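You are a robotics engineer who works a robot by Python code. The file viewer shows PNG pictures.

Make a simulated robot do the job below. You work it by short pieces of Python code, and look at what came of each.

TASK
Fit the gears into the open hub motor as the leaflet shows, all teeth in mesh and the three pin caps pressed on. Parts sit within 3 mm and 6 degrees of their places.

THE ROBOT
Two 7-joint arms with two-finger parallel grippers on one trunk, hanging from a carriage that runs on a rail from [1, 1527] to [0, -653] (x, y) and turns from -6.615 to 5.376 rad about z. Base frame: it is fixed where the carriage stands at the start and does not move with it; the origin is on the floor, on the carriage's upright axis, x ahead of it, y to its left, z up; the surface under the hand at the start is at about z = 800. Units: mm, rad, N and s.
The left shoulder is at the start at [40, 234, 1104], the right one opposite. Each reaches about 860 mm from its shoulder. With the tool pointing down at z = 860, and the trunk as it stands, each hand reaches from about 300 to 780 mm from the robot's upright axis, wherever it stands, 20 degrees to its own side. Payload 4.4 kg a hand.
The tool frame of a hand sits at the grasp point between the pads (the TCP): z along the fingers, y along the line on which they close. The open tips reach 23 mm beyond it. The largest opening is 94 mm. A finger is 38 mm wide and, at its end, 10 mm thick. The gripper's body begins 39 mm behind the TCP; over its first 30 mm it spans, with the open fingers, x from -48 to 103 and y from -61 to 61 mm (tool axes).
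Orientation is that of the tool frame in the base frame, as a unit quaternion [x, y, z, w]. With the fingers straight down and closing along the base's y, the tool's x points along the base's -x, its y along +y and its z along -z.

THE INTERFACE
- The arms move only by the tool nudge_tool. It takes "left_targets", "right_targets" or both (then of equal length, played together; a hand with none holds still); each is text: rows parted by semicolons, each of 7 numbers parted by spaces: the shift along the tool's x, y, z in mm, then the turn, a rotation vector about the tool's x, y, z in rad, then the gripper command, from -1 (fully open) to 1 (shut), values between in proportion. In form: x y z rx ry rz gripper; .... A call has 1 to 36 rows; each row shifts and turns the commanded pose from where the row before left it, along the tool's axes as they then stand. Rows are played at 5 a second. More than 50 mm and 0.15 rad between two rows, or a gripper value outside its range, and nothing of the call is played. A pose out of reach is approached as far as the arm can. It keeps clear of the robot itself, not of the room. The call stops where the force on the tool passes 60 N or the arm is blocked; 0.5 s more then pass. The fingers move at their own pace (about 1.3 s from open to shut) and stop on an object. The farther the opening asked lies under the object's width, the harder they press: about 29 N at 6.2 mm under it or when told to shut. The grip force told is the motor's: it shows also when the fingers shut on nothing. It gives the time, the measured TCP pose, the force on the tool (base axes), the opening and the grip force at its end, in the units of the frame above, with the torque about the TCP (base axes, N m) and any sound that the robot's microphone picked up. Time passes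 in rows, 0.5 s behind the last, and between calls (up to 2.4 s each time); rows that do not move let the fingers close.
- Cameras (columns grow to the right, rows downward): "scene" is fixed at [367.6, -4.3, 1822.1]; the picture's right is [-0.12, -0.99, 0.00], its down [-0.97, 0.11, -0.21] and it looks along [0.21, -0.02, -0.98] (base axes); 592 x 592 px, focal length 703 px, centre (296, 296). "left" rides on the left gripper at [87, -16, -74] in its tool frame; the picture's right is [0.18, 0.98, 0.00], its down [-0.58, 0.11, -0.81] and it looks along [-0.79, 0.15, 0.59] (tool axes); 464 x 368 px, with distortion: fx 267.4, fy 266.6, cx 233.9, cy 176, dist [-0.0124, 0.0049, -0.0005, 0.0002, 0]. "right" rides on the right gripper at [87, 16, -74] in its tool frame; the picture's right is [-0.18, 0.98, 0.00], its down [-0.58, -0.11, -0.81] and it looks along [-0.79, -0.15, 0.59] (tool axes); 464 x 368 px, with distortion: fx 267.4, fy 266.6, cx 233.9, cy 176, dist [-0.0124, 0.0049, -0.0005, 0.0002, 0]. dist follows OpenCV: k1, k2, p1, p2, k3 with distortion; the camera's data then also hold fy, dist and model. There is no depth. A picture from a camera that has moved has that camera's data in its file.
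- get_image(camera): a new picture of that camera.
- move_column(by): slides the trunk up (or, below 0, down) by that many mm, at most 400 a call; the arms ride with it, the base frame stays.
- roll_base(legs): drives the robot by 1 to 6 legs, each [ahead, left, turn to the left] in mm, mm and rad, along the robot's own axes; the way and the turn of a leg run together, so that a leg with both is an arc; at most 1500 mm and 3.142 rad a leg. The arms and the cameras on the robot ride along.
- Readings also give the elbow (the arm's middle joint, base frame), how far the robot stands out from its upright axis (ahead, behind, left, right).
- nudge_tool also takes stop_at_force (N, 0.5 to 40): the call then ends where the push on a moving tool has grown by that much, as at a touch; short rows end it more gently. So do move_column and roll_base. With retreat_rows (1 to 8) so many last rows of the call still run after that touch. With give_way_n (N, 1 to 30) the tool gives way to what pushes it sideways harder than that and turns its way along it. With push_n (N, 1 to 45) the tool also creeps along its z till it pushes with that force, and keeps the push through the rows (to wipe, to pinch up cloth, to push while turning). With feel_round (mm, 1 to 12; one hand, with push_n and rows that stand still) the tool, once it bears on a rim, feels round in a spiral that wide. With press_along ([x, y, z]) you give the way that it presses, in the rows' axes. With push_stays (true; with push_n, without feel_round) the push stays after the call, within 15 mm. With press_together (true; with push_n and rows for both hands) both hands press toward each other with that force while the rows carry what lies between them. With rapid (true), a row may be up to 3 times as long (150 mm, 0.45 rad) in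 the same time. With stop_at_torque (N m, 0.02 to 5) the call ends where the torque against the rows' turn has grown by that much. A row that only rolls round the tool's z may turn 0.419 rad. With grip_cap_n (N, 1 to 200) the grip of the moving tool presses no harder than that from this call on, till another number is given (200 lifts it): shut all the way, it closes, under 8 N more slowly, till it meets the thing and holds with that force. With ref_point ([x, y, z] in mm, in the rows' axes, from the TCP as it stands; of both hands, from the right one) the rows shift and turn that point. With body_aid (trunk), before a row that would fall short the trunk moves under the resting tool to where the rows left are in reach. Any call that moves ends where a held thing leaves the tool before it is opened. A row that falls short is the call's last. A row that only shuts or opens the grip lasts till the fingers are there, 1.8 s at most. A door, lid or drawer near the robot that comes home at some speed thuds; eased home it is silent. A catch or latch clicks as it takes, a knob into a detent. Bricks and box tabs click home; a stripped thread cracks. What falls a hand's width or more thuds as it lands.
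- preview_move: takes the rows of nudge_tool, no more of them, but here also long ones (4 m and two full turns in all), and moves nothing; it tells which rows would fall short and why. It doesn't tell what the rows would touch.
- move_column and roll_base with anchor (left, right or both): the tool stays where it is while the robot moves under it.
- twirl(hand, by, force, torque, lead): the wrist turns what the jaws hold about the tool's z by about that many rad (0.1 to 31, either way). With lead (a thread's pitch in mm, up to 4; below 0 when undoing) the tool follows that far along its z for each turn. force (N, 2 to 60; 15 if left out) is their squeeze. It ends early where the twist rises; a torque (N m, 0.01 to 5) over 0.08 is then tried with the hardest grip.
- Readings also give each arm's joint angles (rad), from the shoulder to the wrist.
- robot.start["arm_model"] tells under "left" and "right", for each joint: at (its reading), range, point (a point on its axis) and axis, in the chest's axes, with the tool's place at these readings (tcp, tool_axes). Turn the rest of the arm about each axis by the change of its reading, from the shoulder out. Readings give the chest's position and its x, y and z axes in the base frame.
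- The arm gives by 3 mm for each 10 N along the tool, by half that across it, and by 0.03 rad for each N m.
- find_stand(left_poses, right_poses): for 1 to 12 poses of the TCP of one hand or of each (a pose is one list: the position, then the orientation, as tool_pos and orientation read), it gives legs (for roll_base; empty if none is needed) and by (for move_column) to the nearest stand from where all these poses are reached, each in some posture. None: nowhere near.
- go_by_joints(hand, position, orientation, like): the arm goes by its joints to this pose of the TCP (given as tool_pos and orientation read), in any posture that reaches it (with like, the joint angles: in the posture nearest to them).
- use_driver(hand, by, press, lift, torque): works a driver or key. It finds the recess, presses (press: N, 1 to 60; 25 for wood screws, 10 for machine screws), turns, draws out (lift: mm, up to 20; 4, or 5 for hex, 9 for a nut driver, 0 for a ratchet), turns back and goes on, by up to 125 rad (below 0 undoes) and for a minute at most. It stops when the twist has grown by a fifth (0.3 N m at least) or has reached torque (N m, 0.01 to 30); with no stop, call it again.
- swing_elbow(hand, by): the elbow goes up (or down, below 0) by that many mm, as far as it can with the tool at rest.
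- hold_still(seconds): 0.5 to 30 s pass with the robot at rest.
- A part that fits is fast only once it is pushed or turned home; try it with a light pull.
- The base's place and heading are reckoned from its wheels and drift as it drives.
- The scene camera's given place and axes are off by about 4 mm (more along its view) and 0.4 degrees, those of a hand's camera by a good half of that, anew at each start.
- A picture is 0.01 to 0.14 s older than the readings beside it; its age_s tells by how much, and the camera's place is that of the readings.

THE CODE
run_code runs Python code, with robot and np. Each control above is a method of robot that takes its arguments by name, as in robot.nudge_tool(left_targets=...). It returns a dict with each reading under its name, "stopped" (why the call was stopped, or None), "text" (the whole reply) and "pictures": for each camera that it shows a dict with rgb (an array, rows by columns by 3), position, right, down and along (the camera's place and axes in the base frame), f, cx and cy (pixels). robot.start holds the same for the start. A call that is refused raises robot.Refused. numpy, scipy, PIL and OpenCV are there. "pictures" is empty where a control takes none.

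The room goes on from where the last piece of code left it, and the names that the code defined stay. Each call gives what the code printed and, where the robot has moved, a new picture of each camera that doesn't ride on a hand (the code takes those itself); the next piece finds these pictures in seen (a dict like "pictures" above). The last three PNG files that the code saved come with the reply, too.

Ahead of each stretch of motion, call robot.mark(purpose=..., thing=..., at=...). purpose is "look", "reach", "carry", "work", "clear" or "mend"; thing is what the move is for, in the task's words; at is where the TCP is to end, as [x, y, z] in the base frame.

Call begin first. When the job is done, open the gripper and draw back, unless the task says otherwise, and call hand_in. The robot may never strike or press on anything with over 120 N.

Request:
begin()

```text
The code runs in /workdir/runs/start0.
time_s: 0.0
left_tool_pos: [571.1, 266.6, 1157.6]
left_orientation: [0.0, 1.0, -0.001, 0.0]
left_wrist_force: [-0.8, -0.4, 0.1]
left_wrist_torque: [0.0, -0.02, -0.03]
left_finger_gap: 93.8
left_finger_force: 0.1
left_joint angles: [1.785, 0.686, -1.286, 1.408, -1.463, 2.011, -2.37]
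left_elbow: [340.6, 448.5, 1177.7]
right_tool_pos: [602.9, -196.5, 1135.1]
right_orientation: [0.0, 1.0, 0.0, 0.0]
right_wrist_force: [0.3, 0.2, 0.3]
right_wrist_torque: [0.0, -0.01, -0.03]
right_finger_gap: 93.8
right_finger_force: 0.1
right_joint angles: [1.815, 0.532, -1.419, 1.302, -1.433, 1.89, -2.332]
right_elbow: [367.2, -400.0, 1193.9]
trunk travel left (down, up): [-241.0, 529.0]
robot x, y, heading: [1.7, -0.6, 0.0]
stands out: [657.0, 94.0, 527.0, 474.0]
chest position: [-0.7, -0.1, 1104.6]
chest axes: [[1.0, 0.0, 0.0], [0.0, 1.0, 0.0], [0.0, 0.0, 1.0]]
at 0 s; pictures: scene
```

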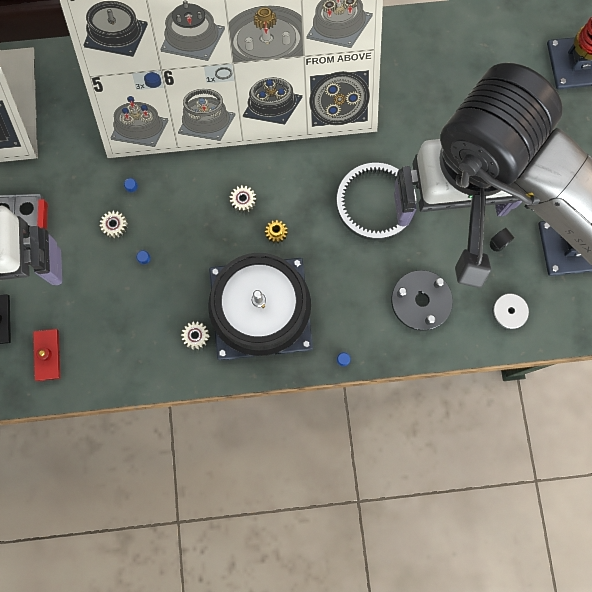

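```python
from PIL import Image
import cv2
print(robot.start.keys())
print({k:v for k,v in robot.start.items() if k not in ('pictures','text')})
def save(p,name,scale=2,crop=None):
    a=p['rgb'] if isinstance(p,dict) else p
    if crop: a=a[crop[1]:crop[3],crop[0]:crop[2]]
    a=cv2.resize(np.ascontiguousarray(a),None,fx=scale,fy=scale,interpolation=cv2.INTER_CUBIC)
    Image.fromarray(a).save(name)
r=robot.get_image(camera='scene'); print(r.keys())
S=r['pictures']['scene']
print({k:v for k,v in S.items() if k!='rgb'})
L=robot.get_image(camera='left')['pictures']['left']
R=robot.get_image(camera='right')['pictures']['right']
print({k:v for k,v in L.items() if k!='rgb'})
save(S,'s.png',4,(50,0,400,170)); save(L,'l.png'); save(R,'r.png')
```

```text
dict_keys(['stopped', 'text', 'time_s', 'left_tool_pos', 'left_orientation', 'left_wrist_force', 'left_wrist_torque', 'left_finger_gap', 'left_finger_force', 'left_joint angles', 'left_elbow', 'right_tool_pos', 'right_orientation', 'right_wrist_force', 'right_wrist_torque', 'right_finger_gap', 'right_finger_force', 'right_joint angles', 'right_elbow', 'trunk travel left (down, up)', 'robot x, y, heading', 'stands out', 'chest position', 'chest axes', 'pictures', 'arm_model'])
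{'stopped': None, 'time_s': 0.0, 'left_tool_pos': [571.1, 266.6, 1157.6], 'left_orientation': [0.0, 1.0, -0.001, 0.0], 'left_wrist_force': [-0.8, -0.4, 0.1], 'left_wrist_torque': [0.0, -0.02, -0.03], 'left_finger_gap': 93.8, 'left_finger_force': 0.1, 'left_joint angles': [1.785, 0.686, -1.286, 1.408, -1.463, 2.011, -2.37], 'left_elbow': [340.6, 448.5, 1177.7], 'right_tool_pos': [602.9, -196.5, 1135.1], 'right_orientation': [0.0, 1.0, 0.0, 0.0], 'right_wrist_force': [0.3, 0.2, 0.3], 'right_wrist_torque': [0.0, -0.01, -0.03], 'right_finger_gap': 93.8, 'right_finger_force': 0.1, 'right_joint angles': [1.815, 0.532, -1.419, 1.302, -1.433, 1.89, -2.332], 'right_elbow': [367.2, -400.0, 1193.9], 'trunk travel left (down, up)': [-241.0, 529.0], 'robot x, y, heading': [1.7, -0.6, 0.0], 'stands out': [657.0, 94.0, 527.0, 474.0], 'chest position': [-0.7, -0.1, 1104.6], 'chest axes': [[1.0, 0.0, 0.0], [0.0, 1.0, 0.0], [0.0, 0.0, 1.0]], 'arm_model': {'left': {'at': [1.7853, 0.68609, -1.28613, 1.40831, -1.46293, 2.00992, -2.37068], 'range': [[-1.15192, 2.96706], [-0.40143, 2.56563], [-2.56563, 2.56563], [0.03491, 2.51327], [-2.86234, 2.86234], [-2.00713, 2.00713], [-3.00197, 3.00197]], 'point': [[40.0, 161.4, 0.0], [40.0, 234.4, 0.0], [124.9, 305.5, 18.5], [339.8, 448.4, 74.3], [428.1, 406.0, 121.7], [571.9, 266.5, 215.8], [571.9, 266.5, 160.8]], 'axis': [[0.0, -1.0, 0.0], [-0.2129, 0.0, 0.9771], [-0.756, -0.6335, -0.1647], [0.3782, -0.2174, -0.8998], [-0.6495, 0.6303, -0.4252], [0.6965, 0.7175, -0.0002], [0.0001, 0.0002, 1.0]], 'slides': [False, False, False, False, False, False, False], 'tcp': [571.9, 266.5, 53.8], 'tool_axes': [[-1.0, -0.0004, 0.0001], [-0.0004, 1.0, -0.0002], [-0.0001, -0.0002, -1.0]]}, 'right': {'at': [1.81584, 0.5318, -1.41895, 1.30202, -1.43309, 1.89037, -2.33228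], 'range': [[-1.15192, 2.96706], [-0.40143, 2.56563], [-2.56563, 2.56563], [0.03491, 2.51327], [-2.86234, 2.86234], [-2.00713, 2.00713], [-3.00197, 3.00197]], 'point': [[40.0, -161.4, 0.0], [40.0, -234.3, 0.0], [133.9, -291.3, 23.5], [367.2, -397.6, 86.7], [456.9, -348.5, 123.5], [602.0, -196.5, 193.1], [602.0, -196.5, 138.1]], 'axis': [[0.0, -1.0, 0.0], [0.2426, 0.0, -0.9701], [0.8361, -0.5071, 0.2091], [-0.3142, -0.1304, 0.9403], [0.6555, 0.6867, 0.3143], [-0.7234, 0.6905, 0.0], [0.0001, 0.0001, -1.0]], 'slides': [False, False, False, False, False, False, False], 'tcp': [602.0, -196.5, 31.1], 'tool_axes': [[-1.0, 0.0006, -0.0001], [0.0006, 1.0, 0.0001], [0.0001, 0.0001, -1.0]]}}}
dict_keys(['stopped', 'text', 'taken', 'pictures'])
{'position': array([ 367.6,   -4.3, 1822.1]), 'right': array([-0.1162, -0.9932,  0.    ]), 'down': array([-0.971 ,  0.1136, -0.2103]), 'along': array([ 0.2089, -0.0244, -0.9776]), 'f': 703.0, 'cx': 296.0, 'cy': 296.0, 'age_s': 0.032}
{'position': array([ 483.6,  250.9, 1232.7]), 'right': array([-1.862e-01,  9.825e-01, -3.000e-04]), 'down': array([0.5814, 0.1104, 0.8061]), 'along': array([ 0.792 ,  0.15  , -0.5918]), 'f': 267.4, 'cx': 233.9, 'cy': 176.0, 'fy': 266.6, 'dist': array([-0.0124,  0.0049, -0.0005,  0.0002,  0.    ]), 'model': 'radial', 'age_s': 0.019}
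at 0 s; pictures: s.png, l.png, r.png
```

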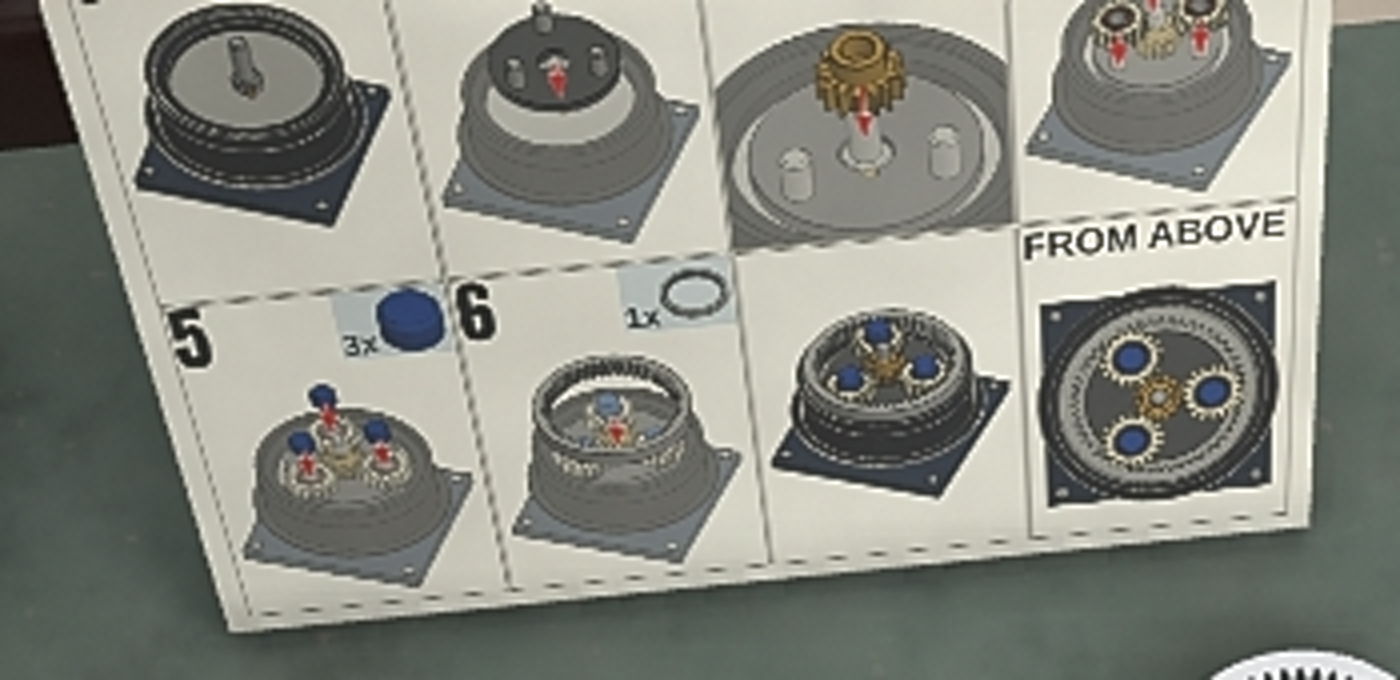

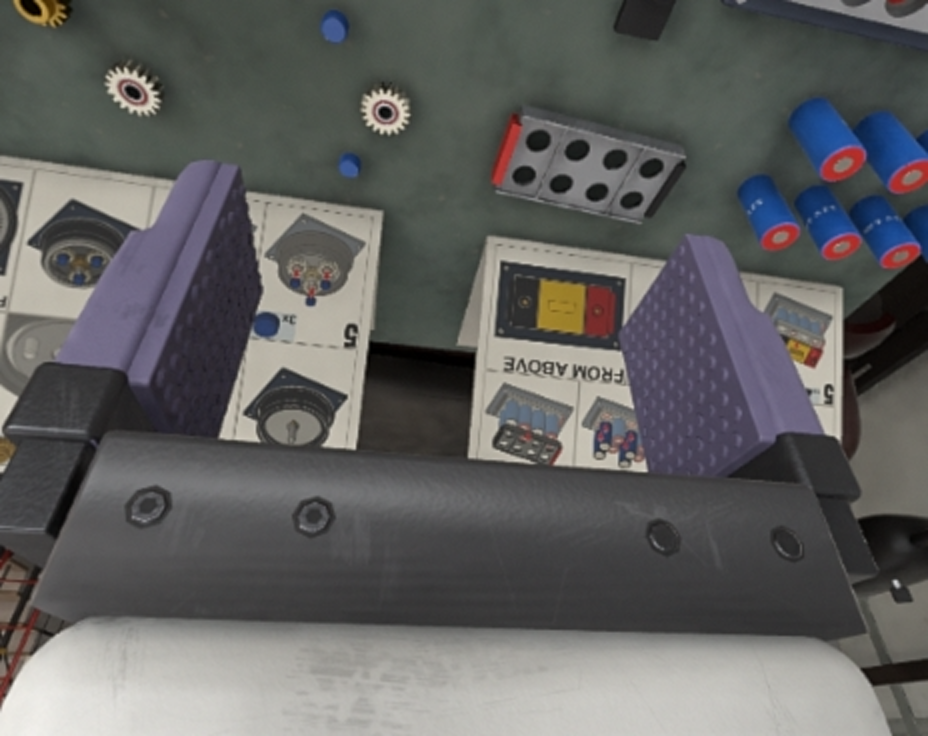

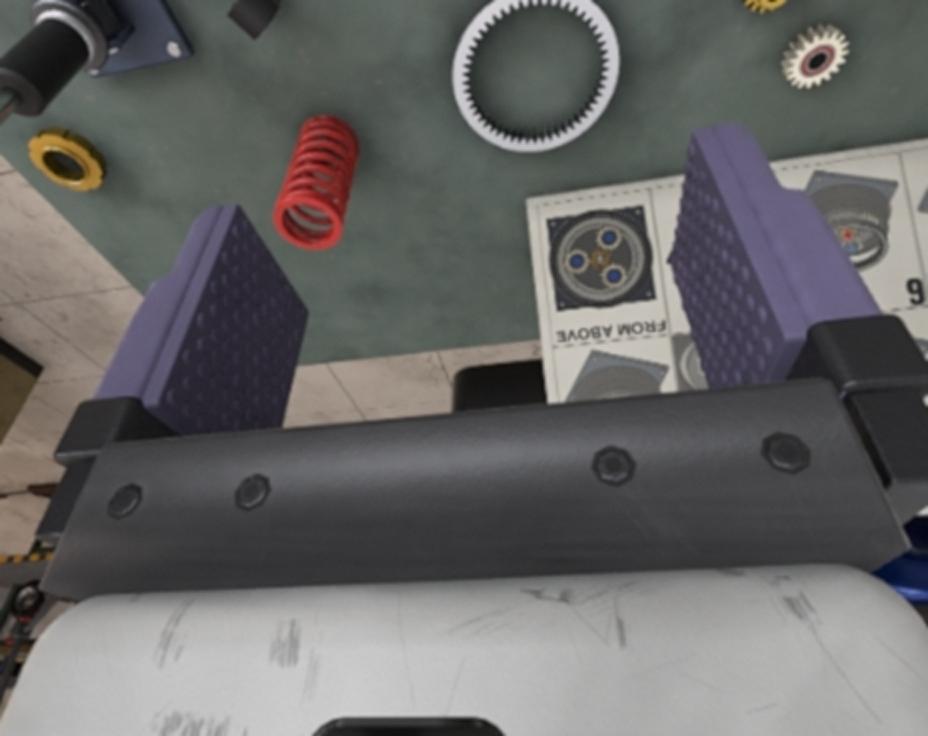

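```python
def avg(cam,n=6):
    ps=[robot.get_image(camera=cam)['pictures'][cam] for i in range(n)]
    p=dict(ps[-1]); p['f32']=np.mean([q['rgb'].astype(np.float32) for q in ps],0); p['rgb']=np.clip(p['f32']+.5,0,255).astype(np.uint8)
    p['sd']=np.std([q['rgb'].astype(np.float32) for q in ps],0).mean()
    return p
S=avg('scene'); print(S['sd'])
S0=S
save(S,'a.png',7,(170,230,330,375)); save(S,'b.png',5,(320,150,540,380)); save(S,'c.png',6,(90,165,300,275))
```

```text
0.69688547
at 0 s; pictures: a.png, b.png, c.png
```

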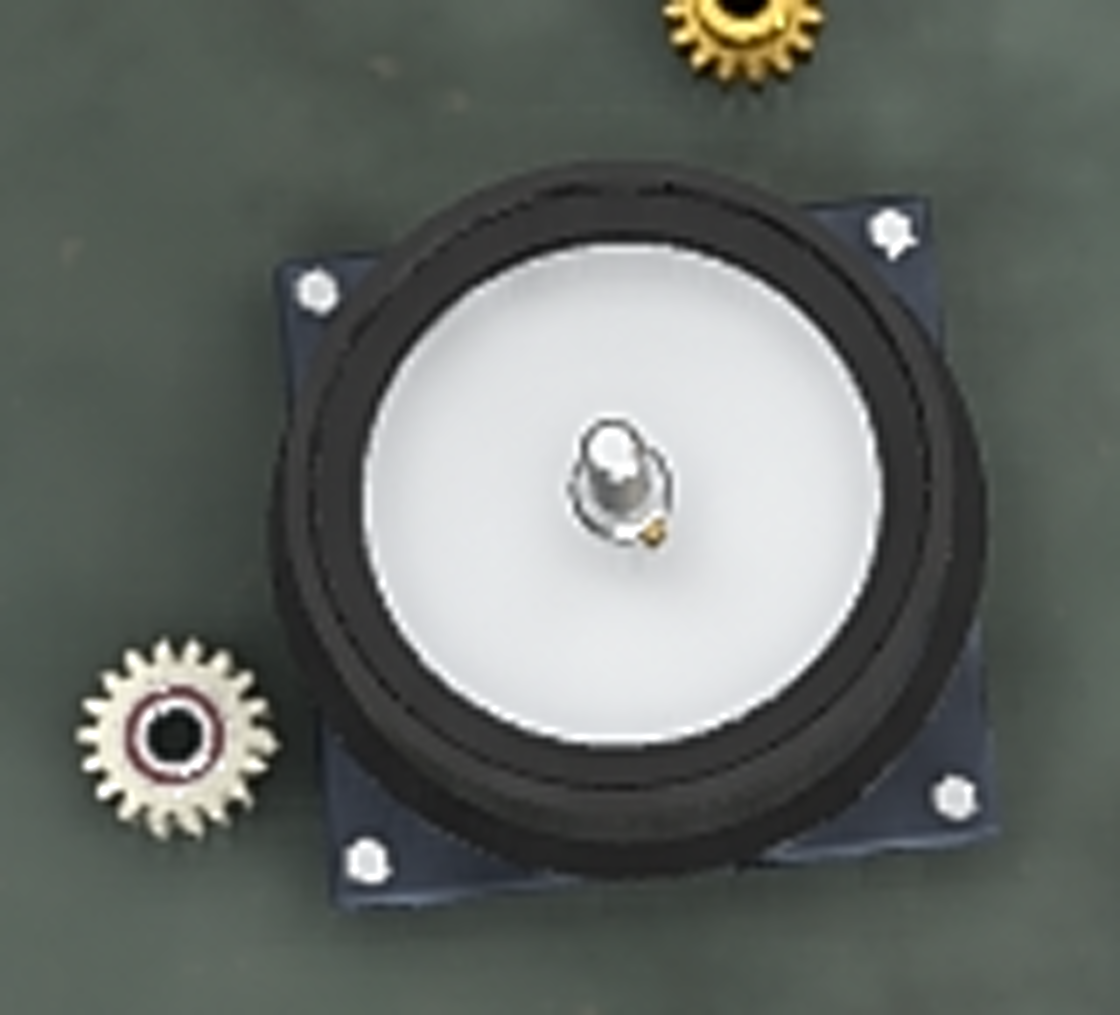

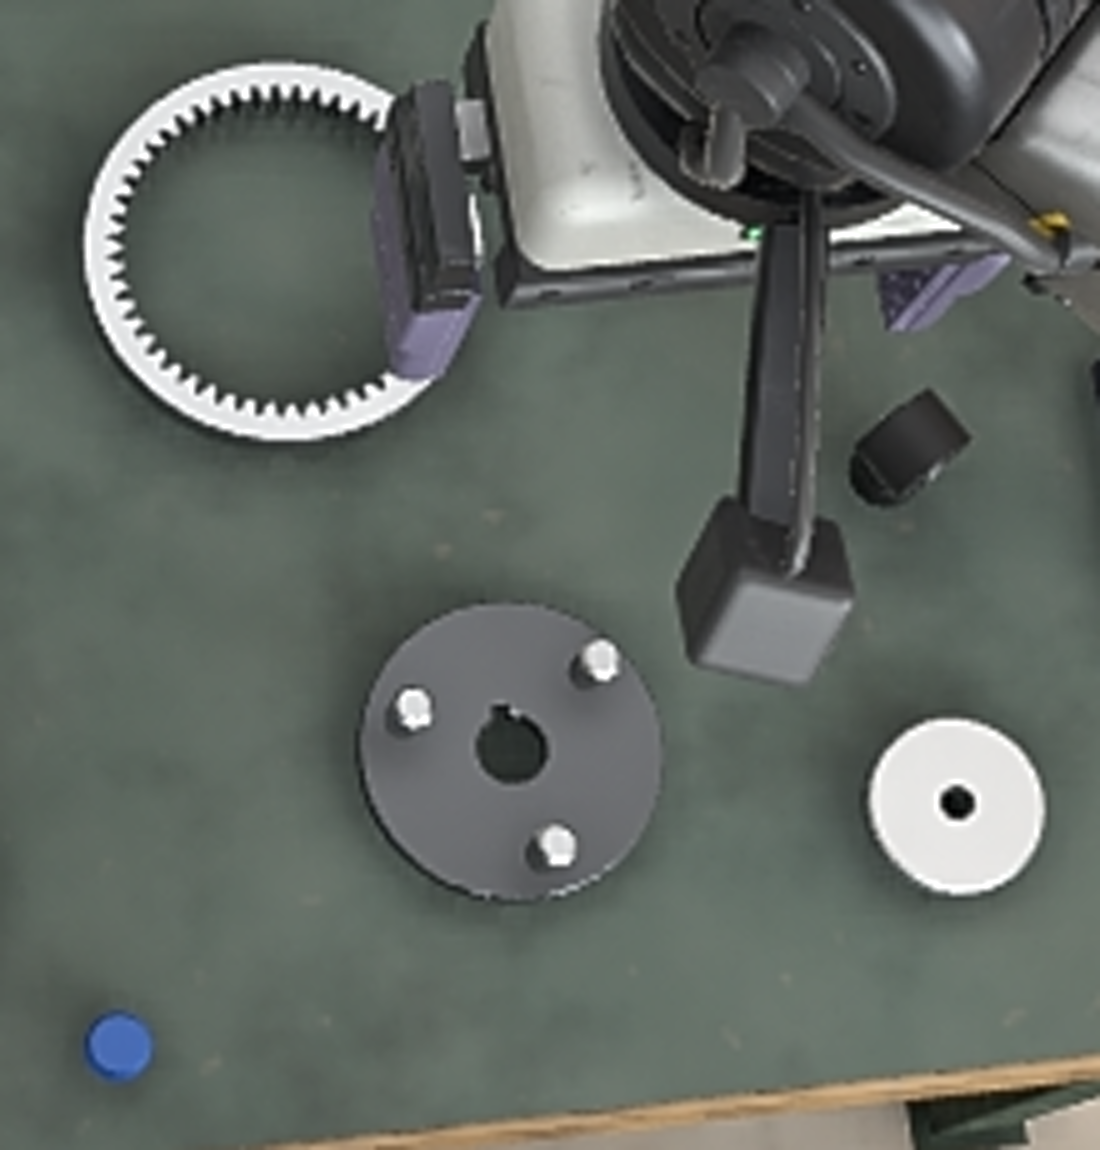

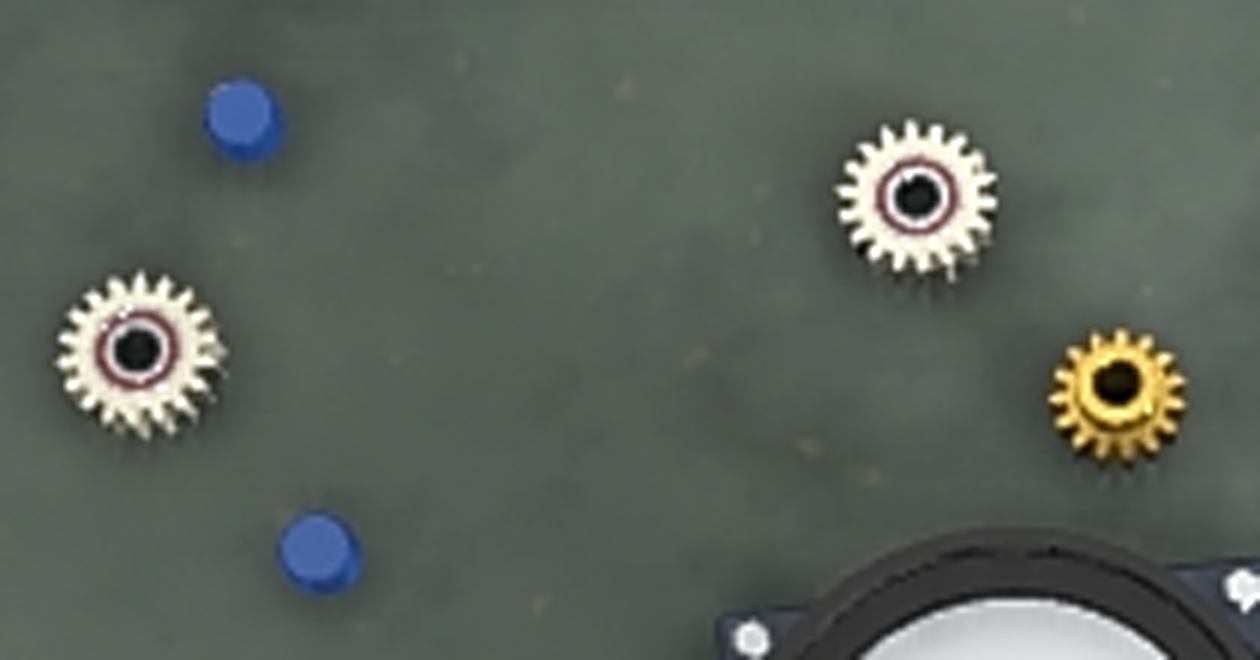

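```python
from scipy.spatial.transform import Rotation as Rot
from scipy.optimize import least_squares
from scipy import ndimage as ndi
np.set_printoptions(precision=2,suppress=True,linewidth=160)
def ray(p,u,v):
    if 'dist' in p:
        K=np.array([[p['f'],0,p['cx']],[0,p['fy'],p['cy']],[0,0,1]])
        x,y=cv2.undistortPoints(np.array([[[u,v]]],float),K,np.array(p['dist'],float))[0,0]
    else: x,y=(u-p['cx'])/p['f'],(v-p['cy'])/p['f']
    d=p['along']+x*p['right']+y*p['down']; return d/np.linalg.norm(d)
def onz(p,u,v,z):
    d=ray(p,u,v); return p['position']+d*(z-p['position'][2])/d[2]
def proj(p,P):
    P=np.asarray(P,float)-p['position']; z=P@p['along']; x=P@p['right']/z; y=P@p['down']/z
    if 'dist' in p:
        k1,k2,p1,p2,k3=p['dist']; r2=x*x+y*y; s=1+k1*r2+k2*r2*r2
        x,y=x*s+2*p1*x*y+p2*(r2+2*x*x), y*s+p1*(r2+2*y*y)+2*p2*x*y
    return np.stack([p['cx']+p['f']*x,p['cy']+p.get('fy',p['f'])*y],-1)
def tri(obs):
    A=np.zeros((3,3));b=np.zeros(3)
    for p,u,v in obs:
        d=ray(p,u,v);M=np.eye(3)-np.outer(d,d);A+=M;b+=M@p['position']
    X=np.linalg.solve(A,b); return X,[proj(p,X)-[u,v] for p,u,v in obs]
L0=avg('left');R0=avg('right')
pts=dict(carrier=(422,299.5),pinA=(402.5,291),pinB=(439.7,281.5),pinC=(431,318.7),motor=(258.5,300),shaft=(256.7,293.7),key=(262.8,305.7),sun=(275.8,230.3),p1=(242.3,197.3),p2=(112.5,222.7),p3=(194.5,334.5),c1=(129.5,183.8),c2=(142.3,255.7),c3=(343.5,358.5),ring=(375,200))
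for k,(u,v) in pts.items(): print(k,onz(S,u,v,800),onz(S,u,v,830))
print(tri([(S,112.5,222.7),(L0,192,55.5)]))
print(tri([(S,242.3,197.3),(L0,66,45.5),(R0,408.5,30)]))
print(tri([(S,129.5,183.8),(L0,174.5,83)]))
print('leaflet corners',tri([(S,107,157),(L0,191.5,105)]),tri([(S,377,131),(R0,263,99)]))
print(tri([(S,96,83),(L0,176,168)]))
save(L0,'l.png',5,(0,0,232,120));save(R0,'r.png',5,(210,0,464,200))
```

```text
carrier [ 558.97 -215.11  800.  ] [ 553.36 -208.92  830.  ]
pinA [ 575.14 -188.25  800.  ] [ 569.05 -182.85  830.  ]
pinB [ 583.07 -245.59  800.  ] [ 576.75 -238.51  830.  ]
pinC [ 528.78 -223.86  800.  ] [ 524.05 -217.42  830.  ]
motor [586.45  26.22 800.  ] [580.02  25.32 830.  ]
shaft [596.28  27.87 800.  ] [589.57  26.93 830.  ]
key [577.12  20.79 800.  ] [570.97  20.06 830.  ]
sun [690.88 -11.21 800.  ] [681.39 -11.01 830.  ]
p1 [749.35  33.99 800.  ] [738.15  32.87 830.  ]
p2 [731.74 234.21 800.  ] [721.05 227.2  830.  ]
p3 [545.85 125.1  800.  ] [540.62 121.3  830.  ]
c1 [791.36 204.34 800.  ] [778.92 198.21 830.  ]
c2 [674.55 192.84 800.  ] [665.54 187.06 830.  ]
c3 [485.29 -87.82 800.  ] [481.84 -85.37 830.  ]
ring [ 721.38 -167.52  800.  ] [ 711.   -162.73  830.  ]
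(array([722.51, 228.09, 824.18]), [array([0.31, 0.34]), array([0.24, 0.43])])
(array([743.79,  31.25, 816.08]), [array([ 1.35, -0.45]), array([ 0.61, -1.48]), array([1.04, 1.28])])
(array([783.47, 200.29, 817.94]), [array([0.25, 0.23]), array([0.2 , 0.27])])
leaflet corners (array([834.37, 233.05, 809.39]), [array([0.55, 0.38]), array([0.36, 0.42])]) (array([ 832.56, -186.53,  803.72]), [array([ 0.35, -0.32]), array([ 0.29, -0.24])])
(array([897.22, 216.97, 919.79]), [array([-0.29, -0.16]), array([-0.14, -0.14])])
at 0 s; pictures: l.png, r.png
```

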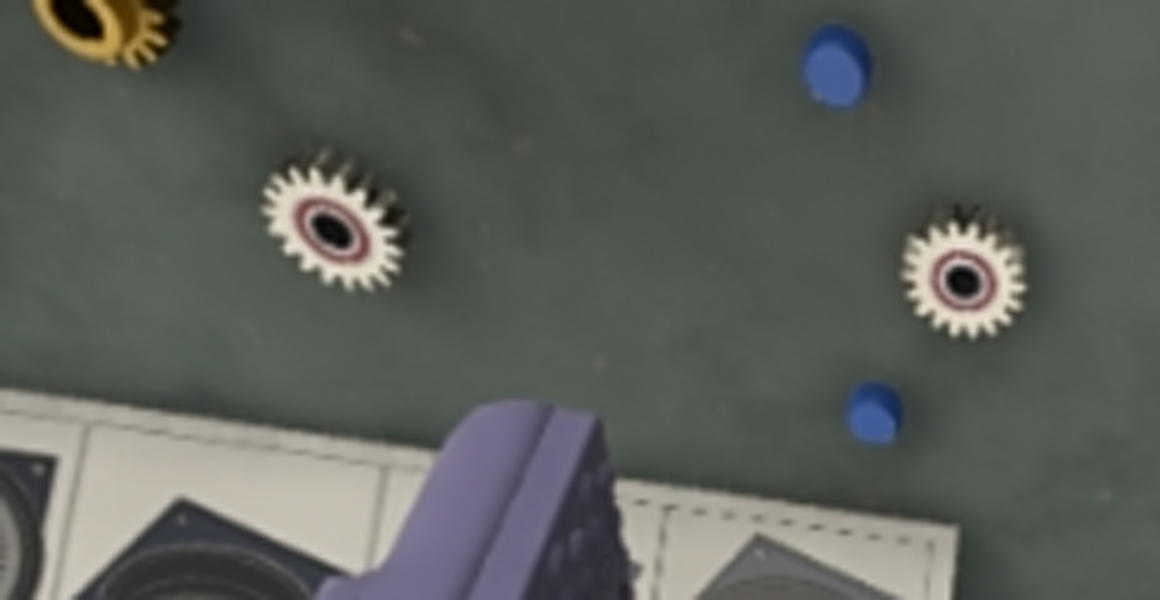

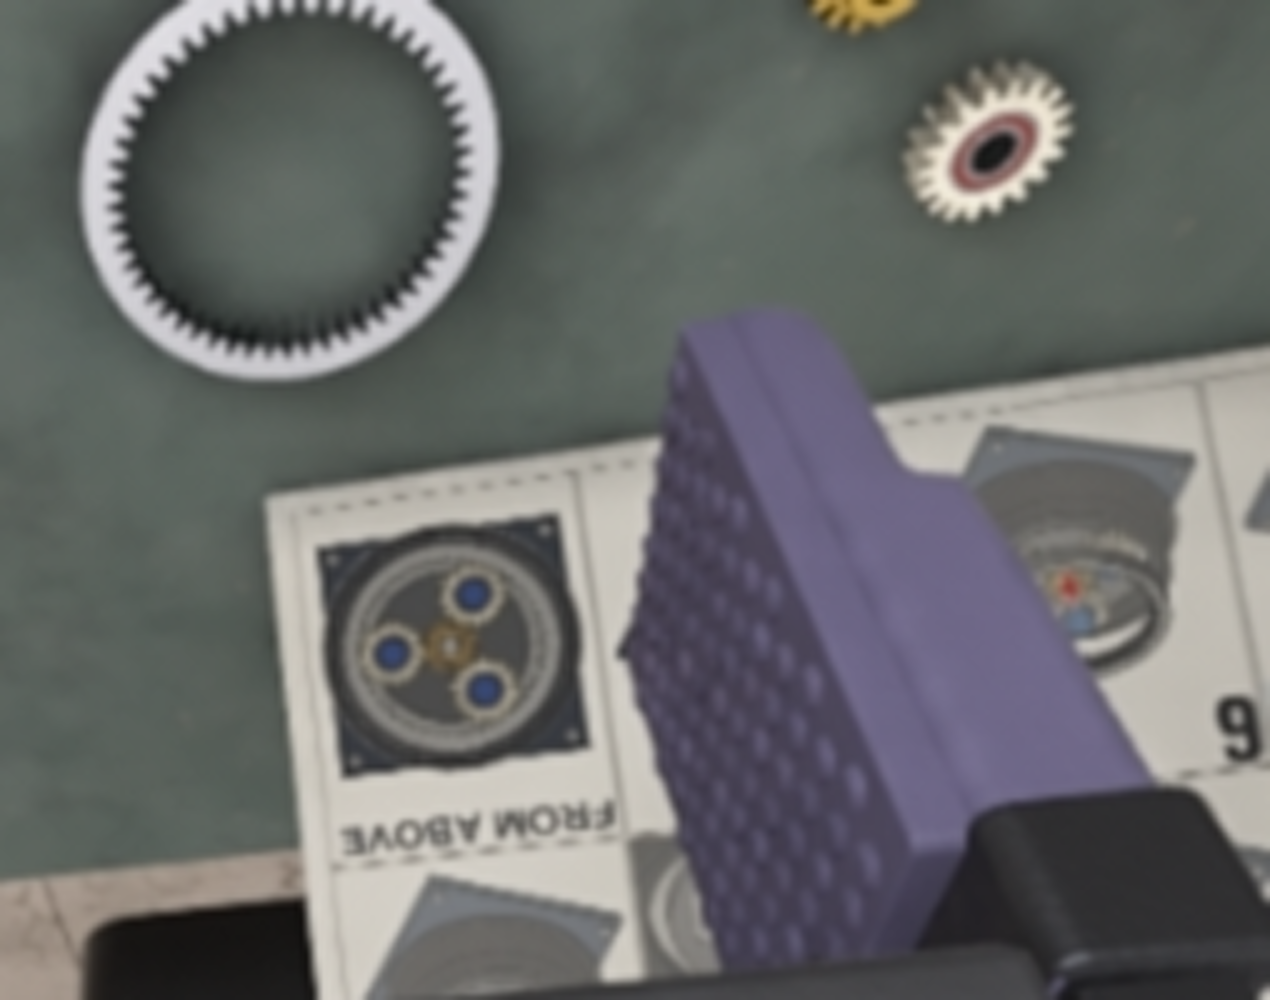

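```python
def sample(p,P):
    uv=proj(p,P); im=p.get('f32',p['rgb'].astype(np.float32))
    return np.stack([ndi.map_coordinates(im[...,c],[uv[...,1],uv[...,0]],order=3,mode='constant') for c in range(3)],-1)
def ortho(p,c,half,res=0.125,grid=10,gain=1.0):
    # picture: up=+x, left=+y
    n=int(2*half/res); t=half-(np.arange(n)+.5)*res
    X,Y=np.meshgrid(c[0]+t,c[1]+t,indexing='ij')
    im=np.clip(gain*sample(p,np.stack([X,Y,np.full_like(X,c[2])],-1)),0,255).astype(np.uint8).copy()
    if grid:
        for g in np.arange(np.ceil((c[0]-half)/grid)*grid,c[0]+half,grid):
            r=int((c[0]+half-g)/res); cv2.line(im,(0,r),(12,r),(0,255,0),1); cv2.putText(im,'%d'%g,(14,r+4),0,.4,(0,255,0),1)
            for h in np.arange(np.ceil((c[1]-half)/grid)*grid,c[1]+half,grid):
                cv2.circle(im,(int((c[1]+half-h)/res),r),1,(0,255,0),-1)
        for g in np.arange(np.ceil((c[1]-half)/grid)*grid,c[1]+half,grid):
            r=int((c[1]+half-g)/res); cv2.line(im,(r,0),(r,12),(0,255,0),1); cv2.putText(im,'%d'%g,(r-12,24),0,.4,(0,255,0),1)
    return im
def teeth(p,c,r0,r1,ns):
    th=np.linspace(0,2*np.pi,720,endpoint=False); rs=np.linspace(r0,r1,5)
    P=np.stack([c[0]+rs[:,None]*np.cos(th),c[1]+rs[:,None]*np.sin(th),np.full((5,720),c[2])],-1)
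    g=sample(p,P)[...,0].mean(0)
    out=[]
    for n in ns:
        f=(g*np.exp(1j*n*th)).mean(); out.append((n,round(abs(f),1),round(np.degrees(np.angle(f))/n,2)))
    return sorted(out,key=lambda a:-a[1])[:3]
for k in ['p1','p2','p3']:
    c=onz(S,*pts[k],818);print(k,c,teeth(S,c,17,19.5,range(12,24)))
c=onz(S,275.9,230.4,816);print(c,teeth(S,c,14,16.5,range(10,20)))
c=onz(S,375,199.7,816);print(c,teeth(S,c,49.5,52,range(44,58)))
Image.fromarray(ortho(S,onz(S,*pts['carrier'],805),55)).save('a.png')
Image.fromarray(ortho(S,onz(S,*pts['motor'],840),85,.2)).save('b.png')
Image.fromarray(ortho(S,c,65,.15)).save('c.png')
```

```text
p1 [742.63  33.32 818.  ] [(18, np.float64(47.4), np.float64(-1.2)), (17, np.float64(7.9), np.float64(-5.15)), (14, np.float64(3.6), np.float64(4.34))]
p2 [725.33 230.   818.  ] [(18, np.float64(41.8), np.float64(-6.23)), (19, np.float64(7.3), np.float64(0.18)), (17, np.float64(5.6), np.float64(-4.29))]
p3 [542.71 122.82 818.  ] [(18, np.float64(45.0), np.float64(2.98)), (17, np.float64(7.3), np.float64(1.71)), (21, np.float64(4.4), np.float64(-0.16))]
[685.64 -11.23 816.  ] [(15, np.float64(41.0), np.float64(-9.38)), (17, np.float64(5.0), np.float64(2.27)), (16, np.float64(4.1), np.float64(-7.61))]
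[ 716.32 -165.03  816.  ] [(50, np.float64(27.6), np.float64(3.42)), (52, np.float64(18.8), np.float64(-3.43)), (49, np.float64(11.7), np.float64(1.35))]
at 0 s; pictures: a.png, b.png, c.png
```

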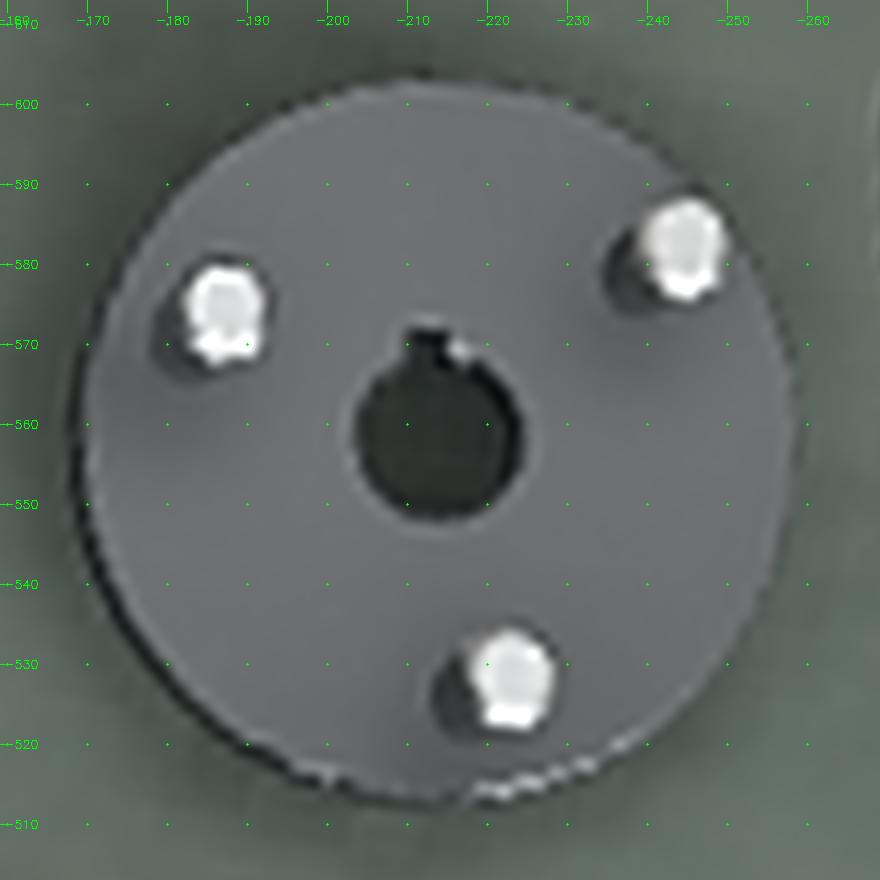

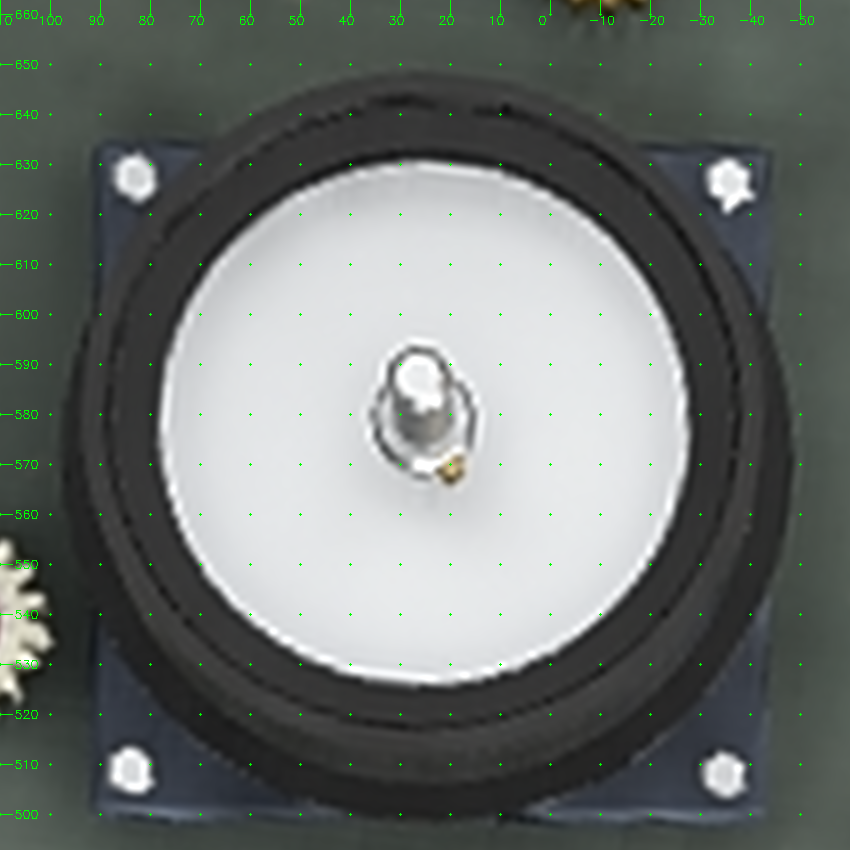

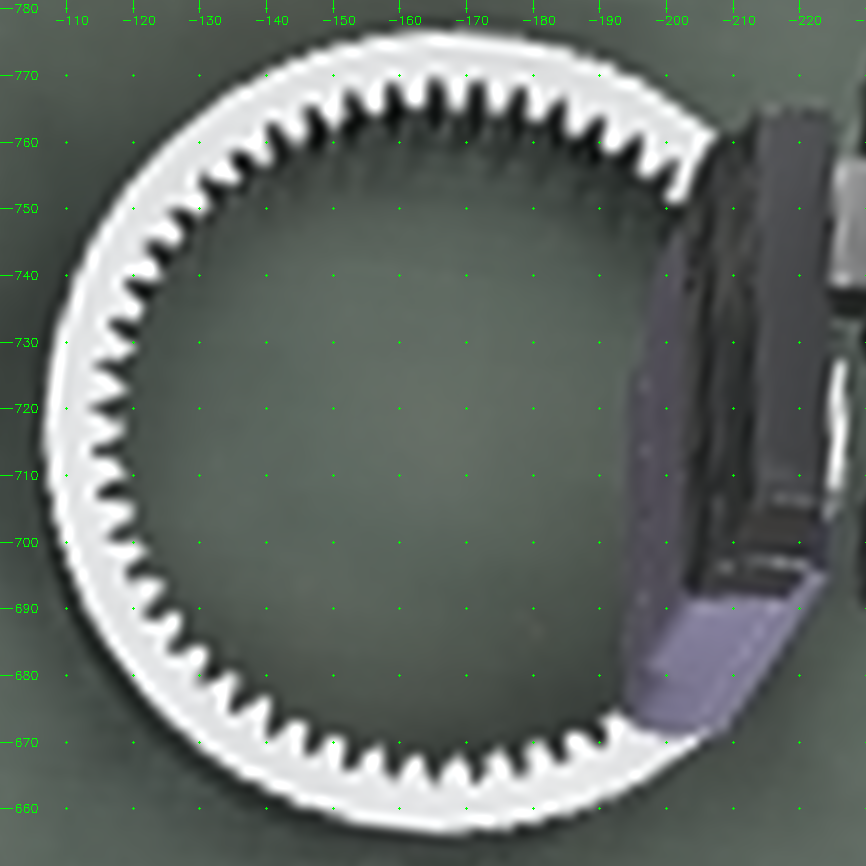

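```python
# leaflet plane
A0=np.array([834.4,233,806.]);B0=np.array([832.5,-186.5,806.]);C0=np.array([897.2,217,919.8])
ex=(B0-A0)/np.linalg.norm(B0-A0); ey=C0-A0-ex*((C0-A0)@ex); ey/=np.linalg.norm(ey); print(ey)
def leaf(p,x0,x1,y0,y1,res):
    X,Y=np.meshgrid(np.arange(x0,x1,res),np.arange(y1,y0,-res))
    return np.clip(sample(p,A0+X[...,None]*ex+Y[...,None]*ey),0,255).astype(np.uint8)
Image.fromarray(leaf(S,305,425,5,135,.12)).save('a.png')
Image.fromarray(leaf(S,0,425,0,260,.3)).save('b.png')
def Ryaw(d): return Rot.from_euler('z',d,degrees=True)*Rot.from_quat([0,1,0,0])
def pose(p,y): return list(map(float,p))+list(Ryaw(y).as_quat())
print(robot.find_stand(right_poses=[pose([574,-212,830],8),pose([564,17,870],-150),pose([564,17,940],-150),pose([662,-165,830],-90)])['text'])
print(robot.find_stand(left_poses=[pose([685,-11,830],0),pose([742,33,830],0),pose([725,230,830],0),pose([785,201,825],0),pose([543,123,830],90),pose([578,25,870],90)])['text'])
print(robot.find_stand(right_poses=[pose([685,-11,840],-150)])['text'])
```

```text
[ 0.48 -0.    0.88]
legs: [[0.0, 0.0, 0.262]]
by: 0.0
legs: [[0.0, 0.0, -1.047]]
by: 0.0
legs: [[0.0, 0.0, 0.524]]
by: -100.0
at 0 s; pictures: scene, a.png, b.png
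```

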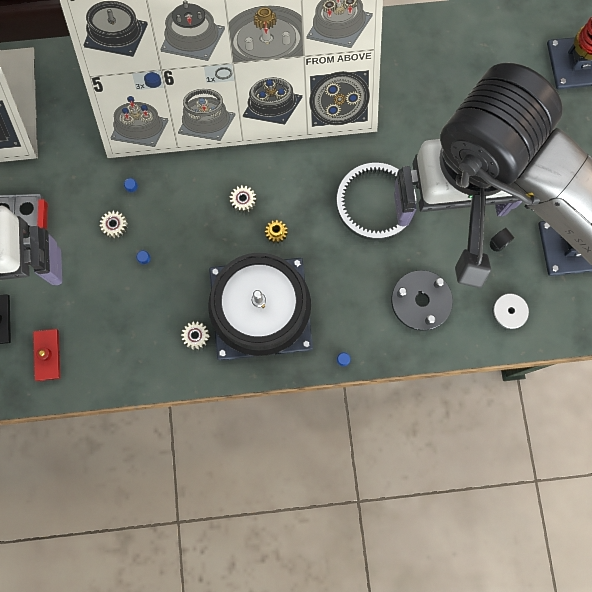

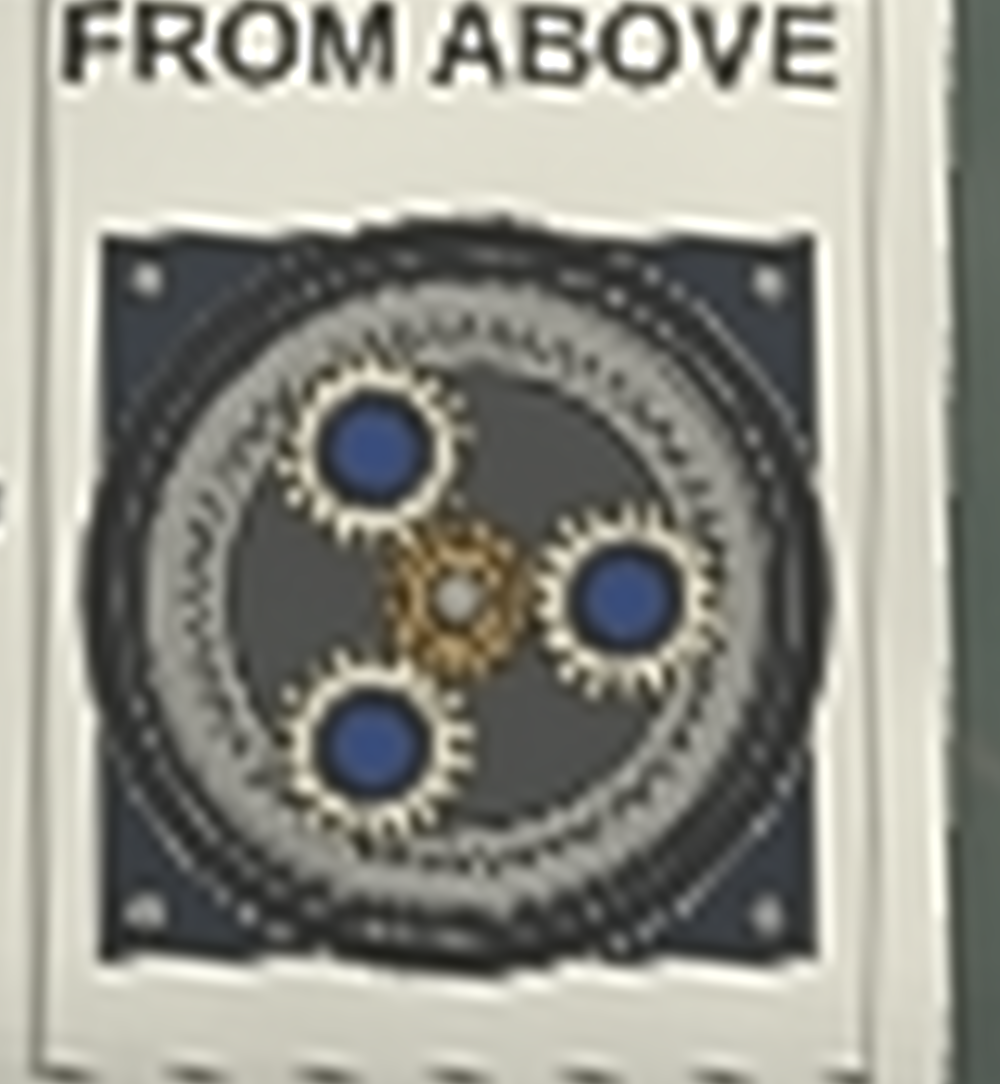

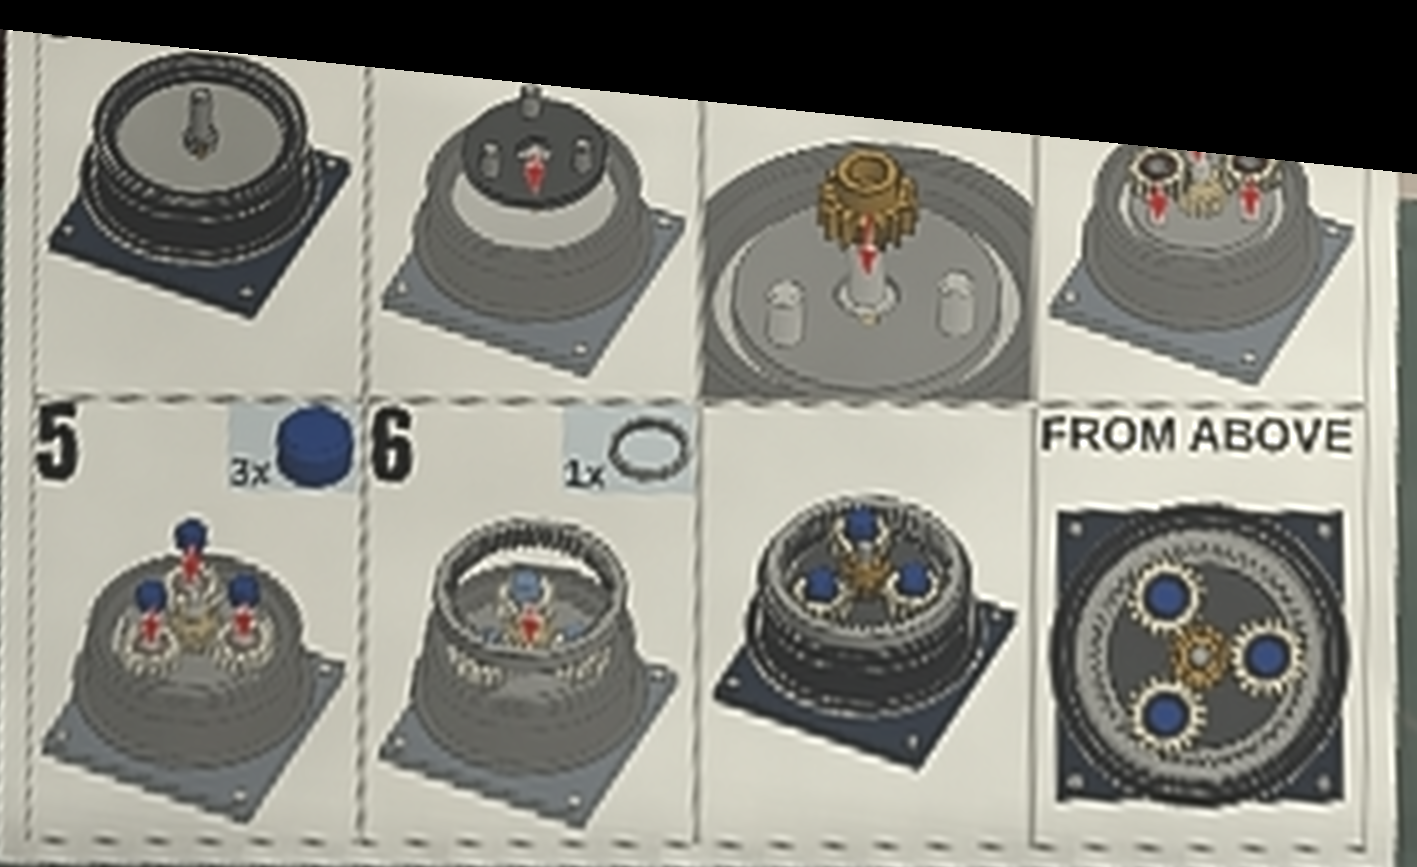

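```python
from scipy.spatial.transform import Slerp
last=robot.start
CMD={h:dict(p=np.array(last[h+'_tool_pos'],float),R=Rot.from_quat(last[h+'_orientation']),g=-1.) for h in('left','right')}
def g_of(gap): return float(np.clip(1-gap/47.,-1,1))
def yaw_of(R):
    x=-R.apply([1,0,0]); return np.degrees(np.arctan2(x[1],x[0]))
def rows_of(h,poses):
    p,R=CMD[h]['p'],CMD[h]['R']; out=[]
    for q,Q,g in poses:
        d=R.inv().apply(np.asarray(q,float)-p); w=(R.inv()*Q).as_rotvec()
        out.append('%.3f %.3f %.3f %.5f %.5f %.5f %.4f'%(*d,*w,g)); p,R=np.asarray(q,float),Q
    return '; '.join(out)
def dense(h,wps,blend=30):
    # wps: (pos, yaw or Rot, gap or None); corners rounded
    P=[CMD[h]['p']];Q=[CMD[h]['R']];G=[CMD[h]['g']]
    for p,y,g in wps:
        P.append(np.asarray(p,float));Q.append(Q[-1] if y is None else (y if isinstance(y,Rot) else Ryaw(y)));G.append(G[-1] if g is None else g_of(g))
    P=np.array(P); Ls=[max(np.linalg.norm(P[i+1]-P[i]),(Q[i].inv()*Q[i+1]).magnitude()*320,1e-3) for i in range(len(P)-1)]
    s=np.r_[0,np.cumsum(Ls)]; sl=Slerp(s,Rot.concatenate(Q))
    lin=lambda t:np.array([np.interp(t,s,P[:,k]) for k in range(3)])
    def at(t):
        t=min(t,s[-1]); p=lin(t)
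        for i in range(1,len(s)-1):
            b=min(blend,Ls[i-1]*.5,Ls[i]*.5)
            if abs(t-s[i])<b:
                u=(t-s[i]+b)/(2*b); p=(1-u)**2*lin(s[i]-b)+2*u*(1-u)*P[i]+u*u*lin(s[i]+b)
        i=min(np.searchsorted(s,t),len(s)-1)
        return p,sl(t),G[i]
    return at,s[-1]
def plan(h,wps,step=42,blend=30,n=None):
    at,T=dense(h,wps,blend)
    if n is None: n=max(1,int(np.ceil(T/step))+(2 if T>step*.5 else 0))
    w=np.minimum(1,np.minimum(np.arange(1,n+1),np.arange(n,0,-1))/3.); t=np.cumsum(w)/w.sum()*T
    return [at(x) for x in t]
def show(r,h):
    R=Rot.from_quat(r[h+'_orientation'])
    print('t',r['time_s'],'pos',r[h+'_tool_pos'],'cmd',CMD[h]['p'],'yaw %.2f'%yaw_of(R),'z',(R.apply([0,0,1])*57.3)[:2],'F',r[h+'_wrist_force'],'T',r[h+'_wrist_torque'],'gap',r[h+'_finger_gap'],r[h+'_finger_force'],'stop',r['stopped'])
    known=('time_s','left_','right_','trunk','robot x','stands','chest','at ')
    for l in r['text'].split('\n'):
        if not l.startswith(known) or 'mean' in l: print('   >',l)
def play(h,poses,**kw):
    global last
    for i in range(0,len(poses),36):
        ch=poses[i:i+36]
        r=robot.nudge_tool(**{h+'_targets':rows_of(h,ch)},**kw); last=r
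        CMD[h]=dict(p=np.array(ch[-1][0],float),R=ch[-1][1],g=ch[-1][2])
        show(r,h)
        if r['stopped'] or 'push_n' in kw or 'give_way_n' in kw:
            CMD[h]['p']=np.array(r[h+'_tool_pos'],float)
            if r['stopped']: break
    return r
def go(h,wps,step=42,blend=30,**kw): return play(h,plan(h,wps,step,blend),**kw)
def prev(h,wps):
    ps=[(p,y if isinstance(y,Rot) else Ryaw(y),-1) for p,y,g in wps]
    print(robot.preview_move(**{h+'_targets':rows_of(h,ps)})['text'])
prev('right',[([574,-212,880],8,0),([574,-212,830],8,0),([574,-212,930],8,0),([564,17,930],-150,0),([564,17,870],-150,0),([564,17,930],-150,0),([685,-11,930],-90,0),([685,-11,840],-90,0)])
prev('left',[([685,-11,930],0,0),([685,-11,840],0,0),([578,25,900],0,0),([725,230,830],0,0),([742,33,830],0,0),([785,201,825],0,0)])
```

```text
every row is in reach
left hand would fall short: row 5, 6 (row 5: the arm is stretched; short by 124.0 mm and 0.0 rad; no clear posture reaches the last pose from here; with body_aid the robot looks for a place from which the rows are in reach)
at 0 s; pictures: scene
```

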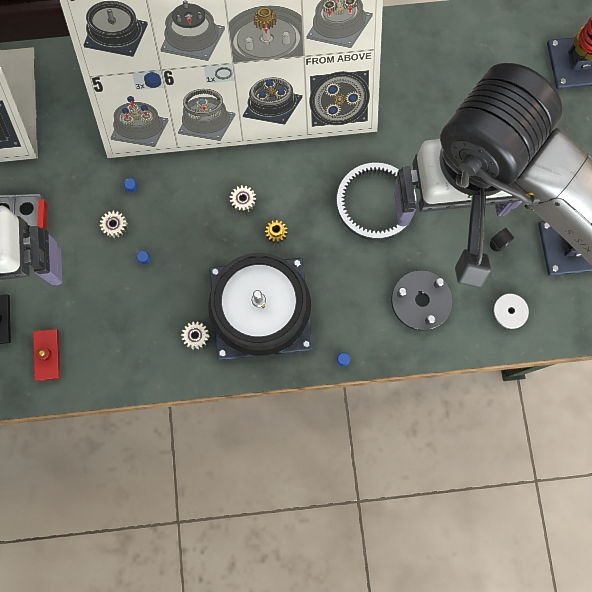

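```python
PICS={'S0':S0,'L0':L0,'R0':R0}
def tag(p,h,r): p['h']=h;p['tp']=np.array(r[h+'_tool_pos']);p['tq']=Rot.from_quat(r[h+'_orientation']);p['cp']=CMD[h]['p'].copy();p['cR']=CMD[h]['R']
tag(L0,'left',last);tag(R0,'right',last)
def snap(h,name,n=5):
    p=avg(h,n)
    if h!='scene': tag(p,h,last)
    PICS[name]=p; return p
robot.mark(purpose='reach',thing='planet carrier',at=[574,-212,832])
r=go('right',[([560,-213,900],8.2,82)])
R1=snap('right','R1'); S1=snap('scene','S1'); save(R1,'a.png',3); print(r['text'])
```

```text
t 2.0 pos [558.9, -212.4, 898.1] cmd [ 560. -213.  900.] yaw 8.02 z [0.23 0.02] F [0.4, -0.6, 0.2] T [-0.02, -0.01, 0.0] gap 82.3 0.0 stop None
   > right joints allow a turn about the tool's z of: [5.236, -0.524]
time_s: 2.0
left_tool_pos: [571.0, 266.5, 1157.6]
left_orientation: [0.0, 1.0, -0.001, 0.0]
left_wrist_force: [-1.0, 1.0, 0.4]
left_wrist_torque: [-0.01, -0.02, 0.01]
left_finger_gap: 93.8
left_finger_force: 0.1
left_joint angles: [1.784, 0.686, -1.286, 1.408, -1.463, 2.009, -2.37]
left_elbow: [341.3, 449.3, 1175.8]
right_tool_pos: [558.9, -212.4, 898.1]
right_orientation: [-0.07, 0.998, 0.0, 0.002]
right_wrist_force: [0.4, -0.6, 0.2]
right_wrist_torque: [-0.02, -0.01, 0.0]
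right_finger_gap: 82.3
right_finger_force: 0.0
right_joint angles: [1.497, 0.717, -1.59, 1.656, -1.634, 1.506, -2.339]
right_elbow: [344.8, -456.0, 1081.3]
right joints allow a turn about the tool's z of: [5.236, -0.524]
trunk travel left (down, up): [-241.0, 529.0]
robot x, y, heading: [1.7, -0.6, 0.0]
stands out: [627.0, 94.0, 527.0, 527.0]
chest position: [-0.8, -0.2, 1105.1]
chest axes: [[1.0, 0.0, 0.0], [0.0, 1.0, 0.0], [0.0, 0.0, 1.0]]
at 2 s; pictures: scene, a.png
```

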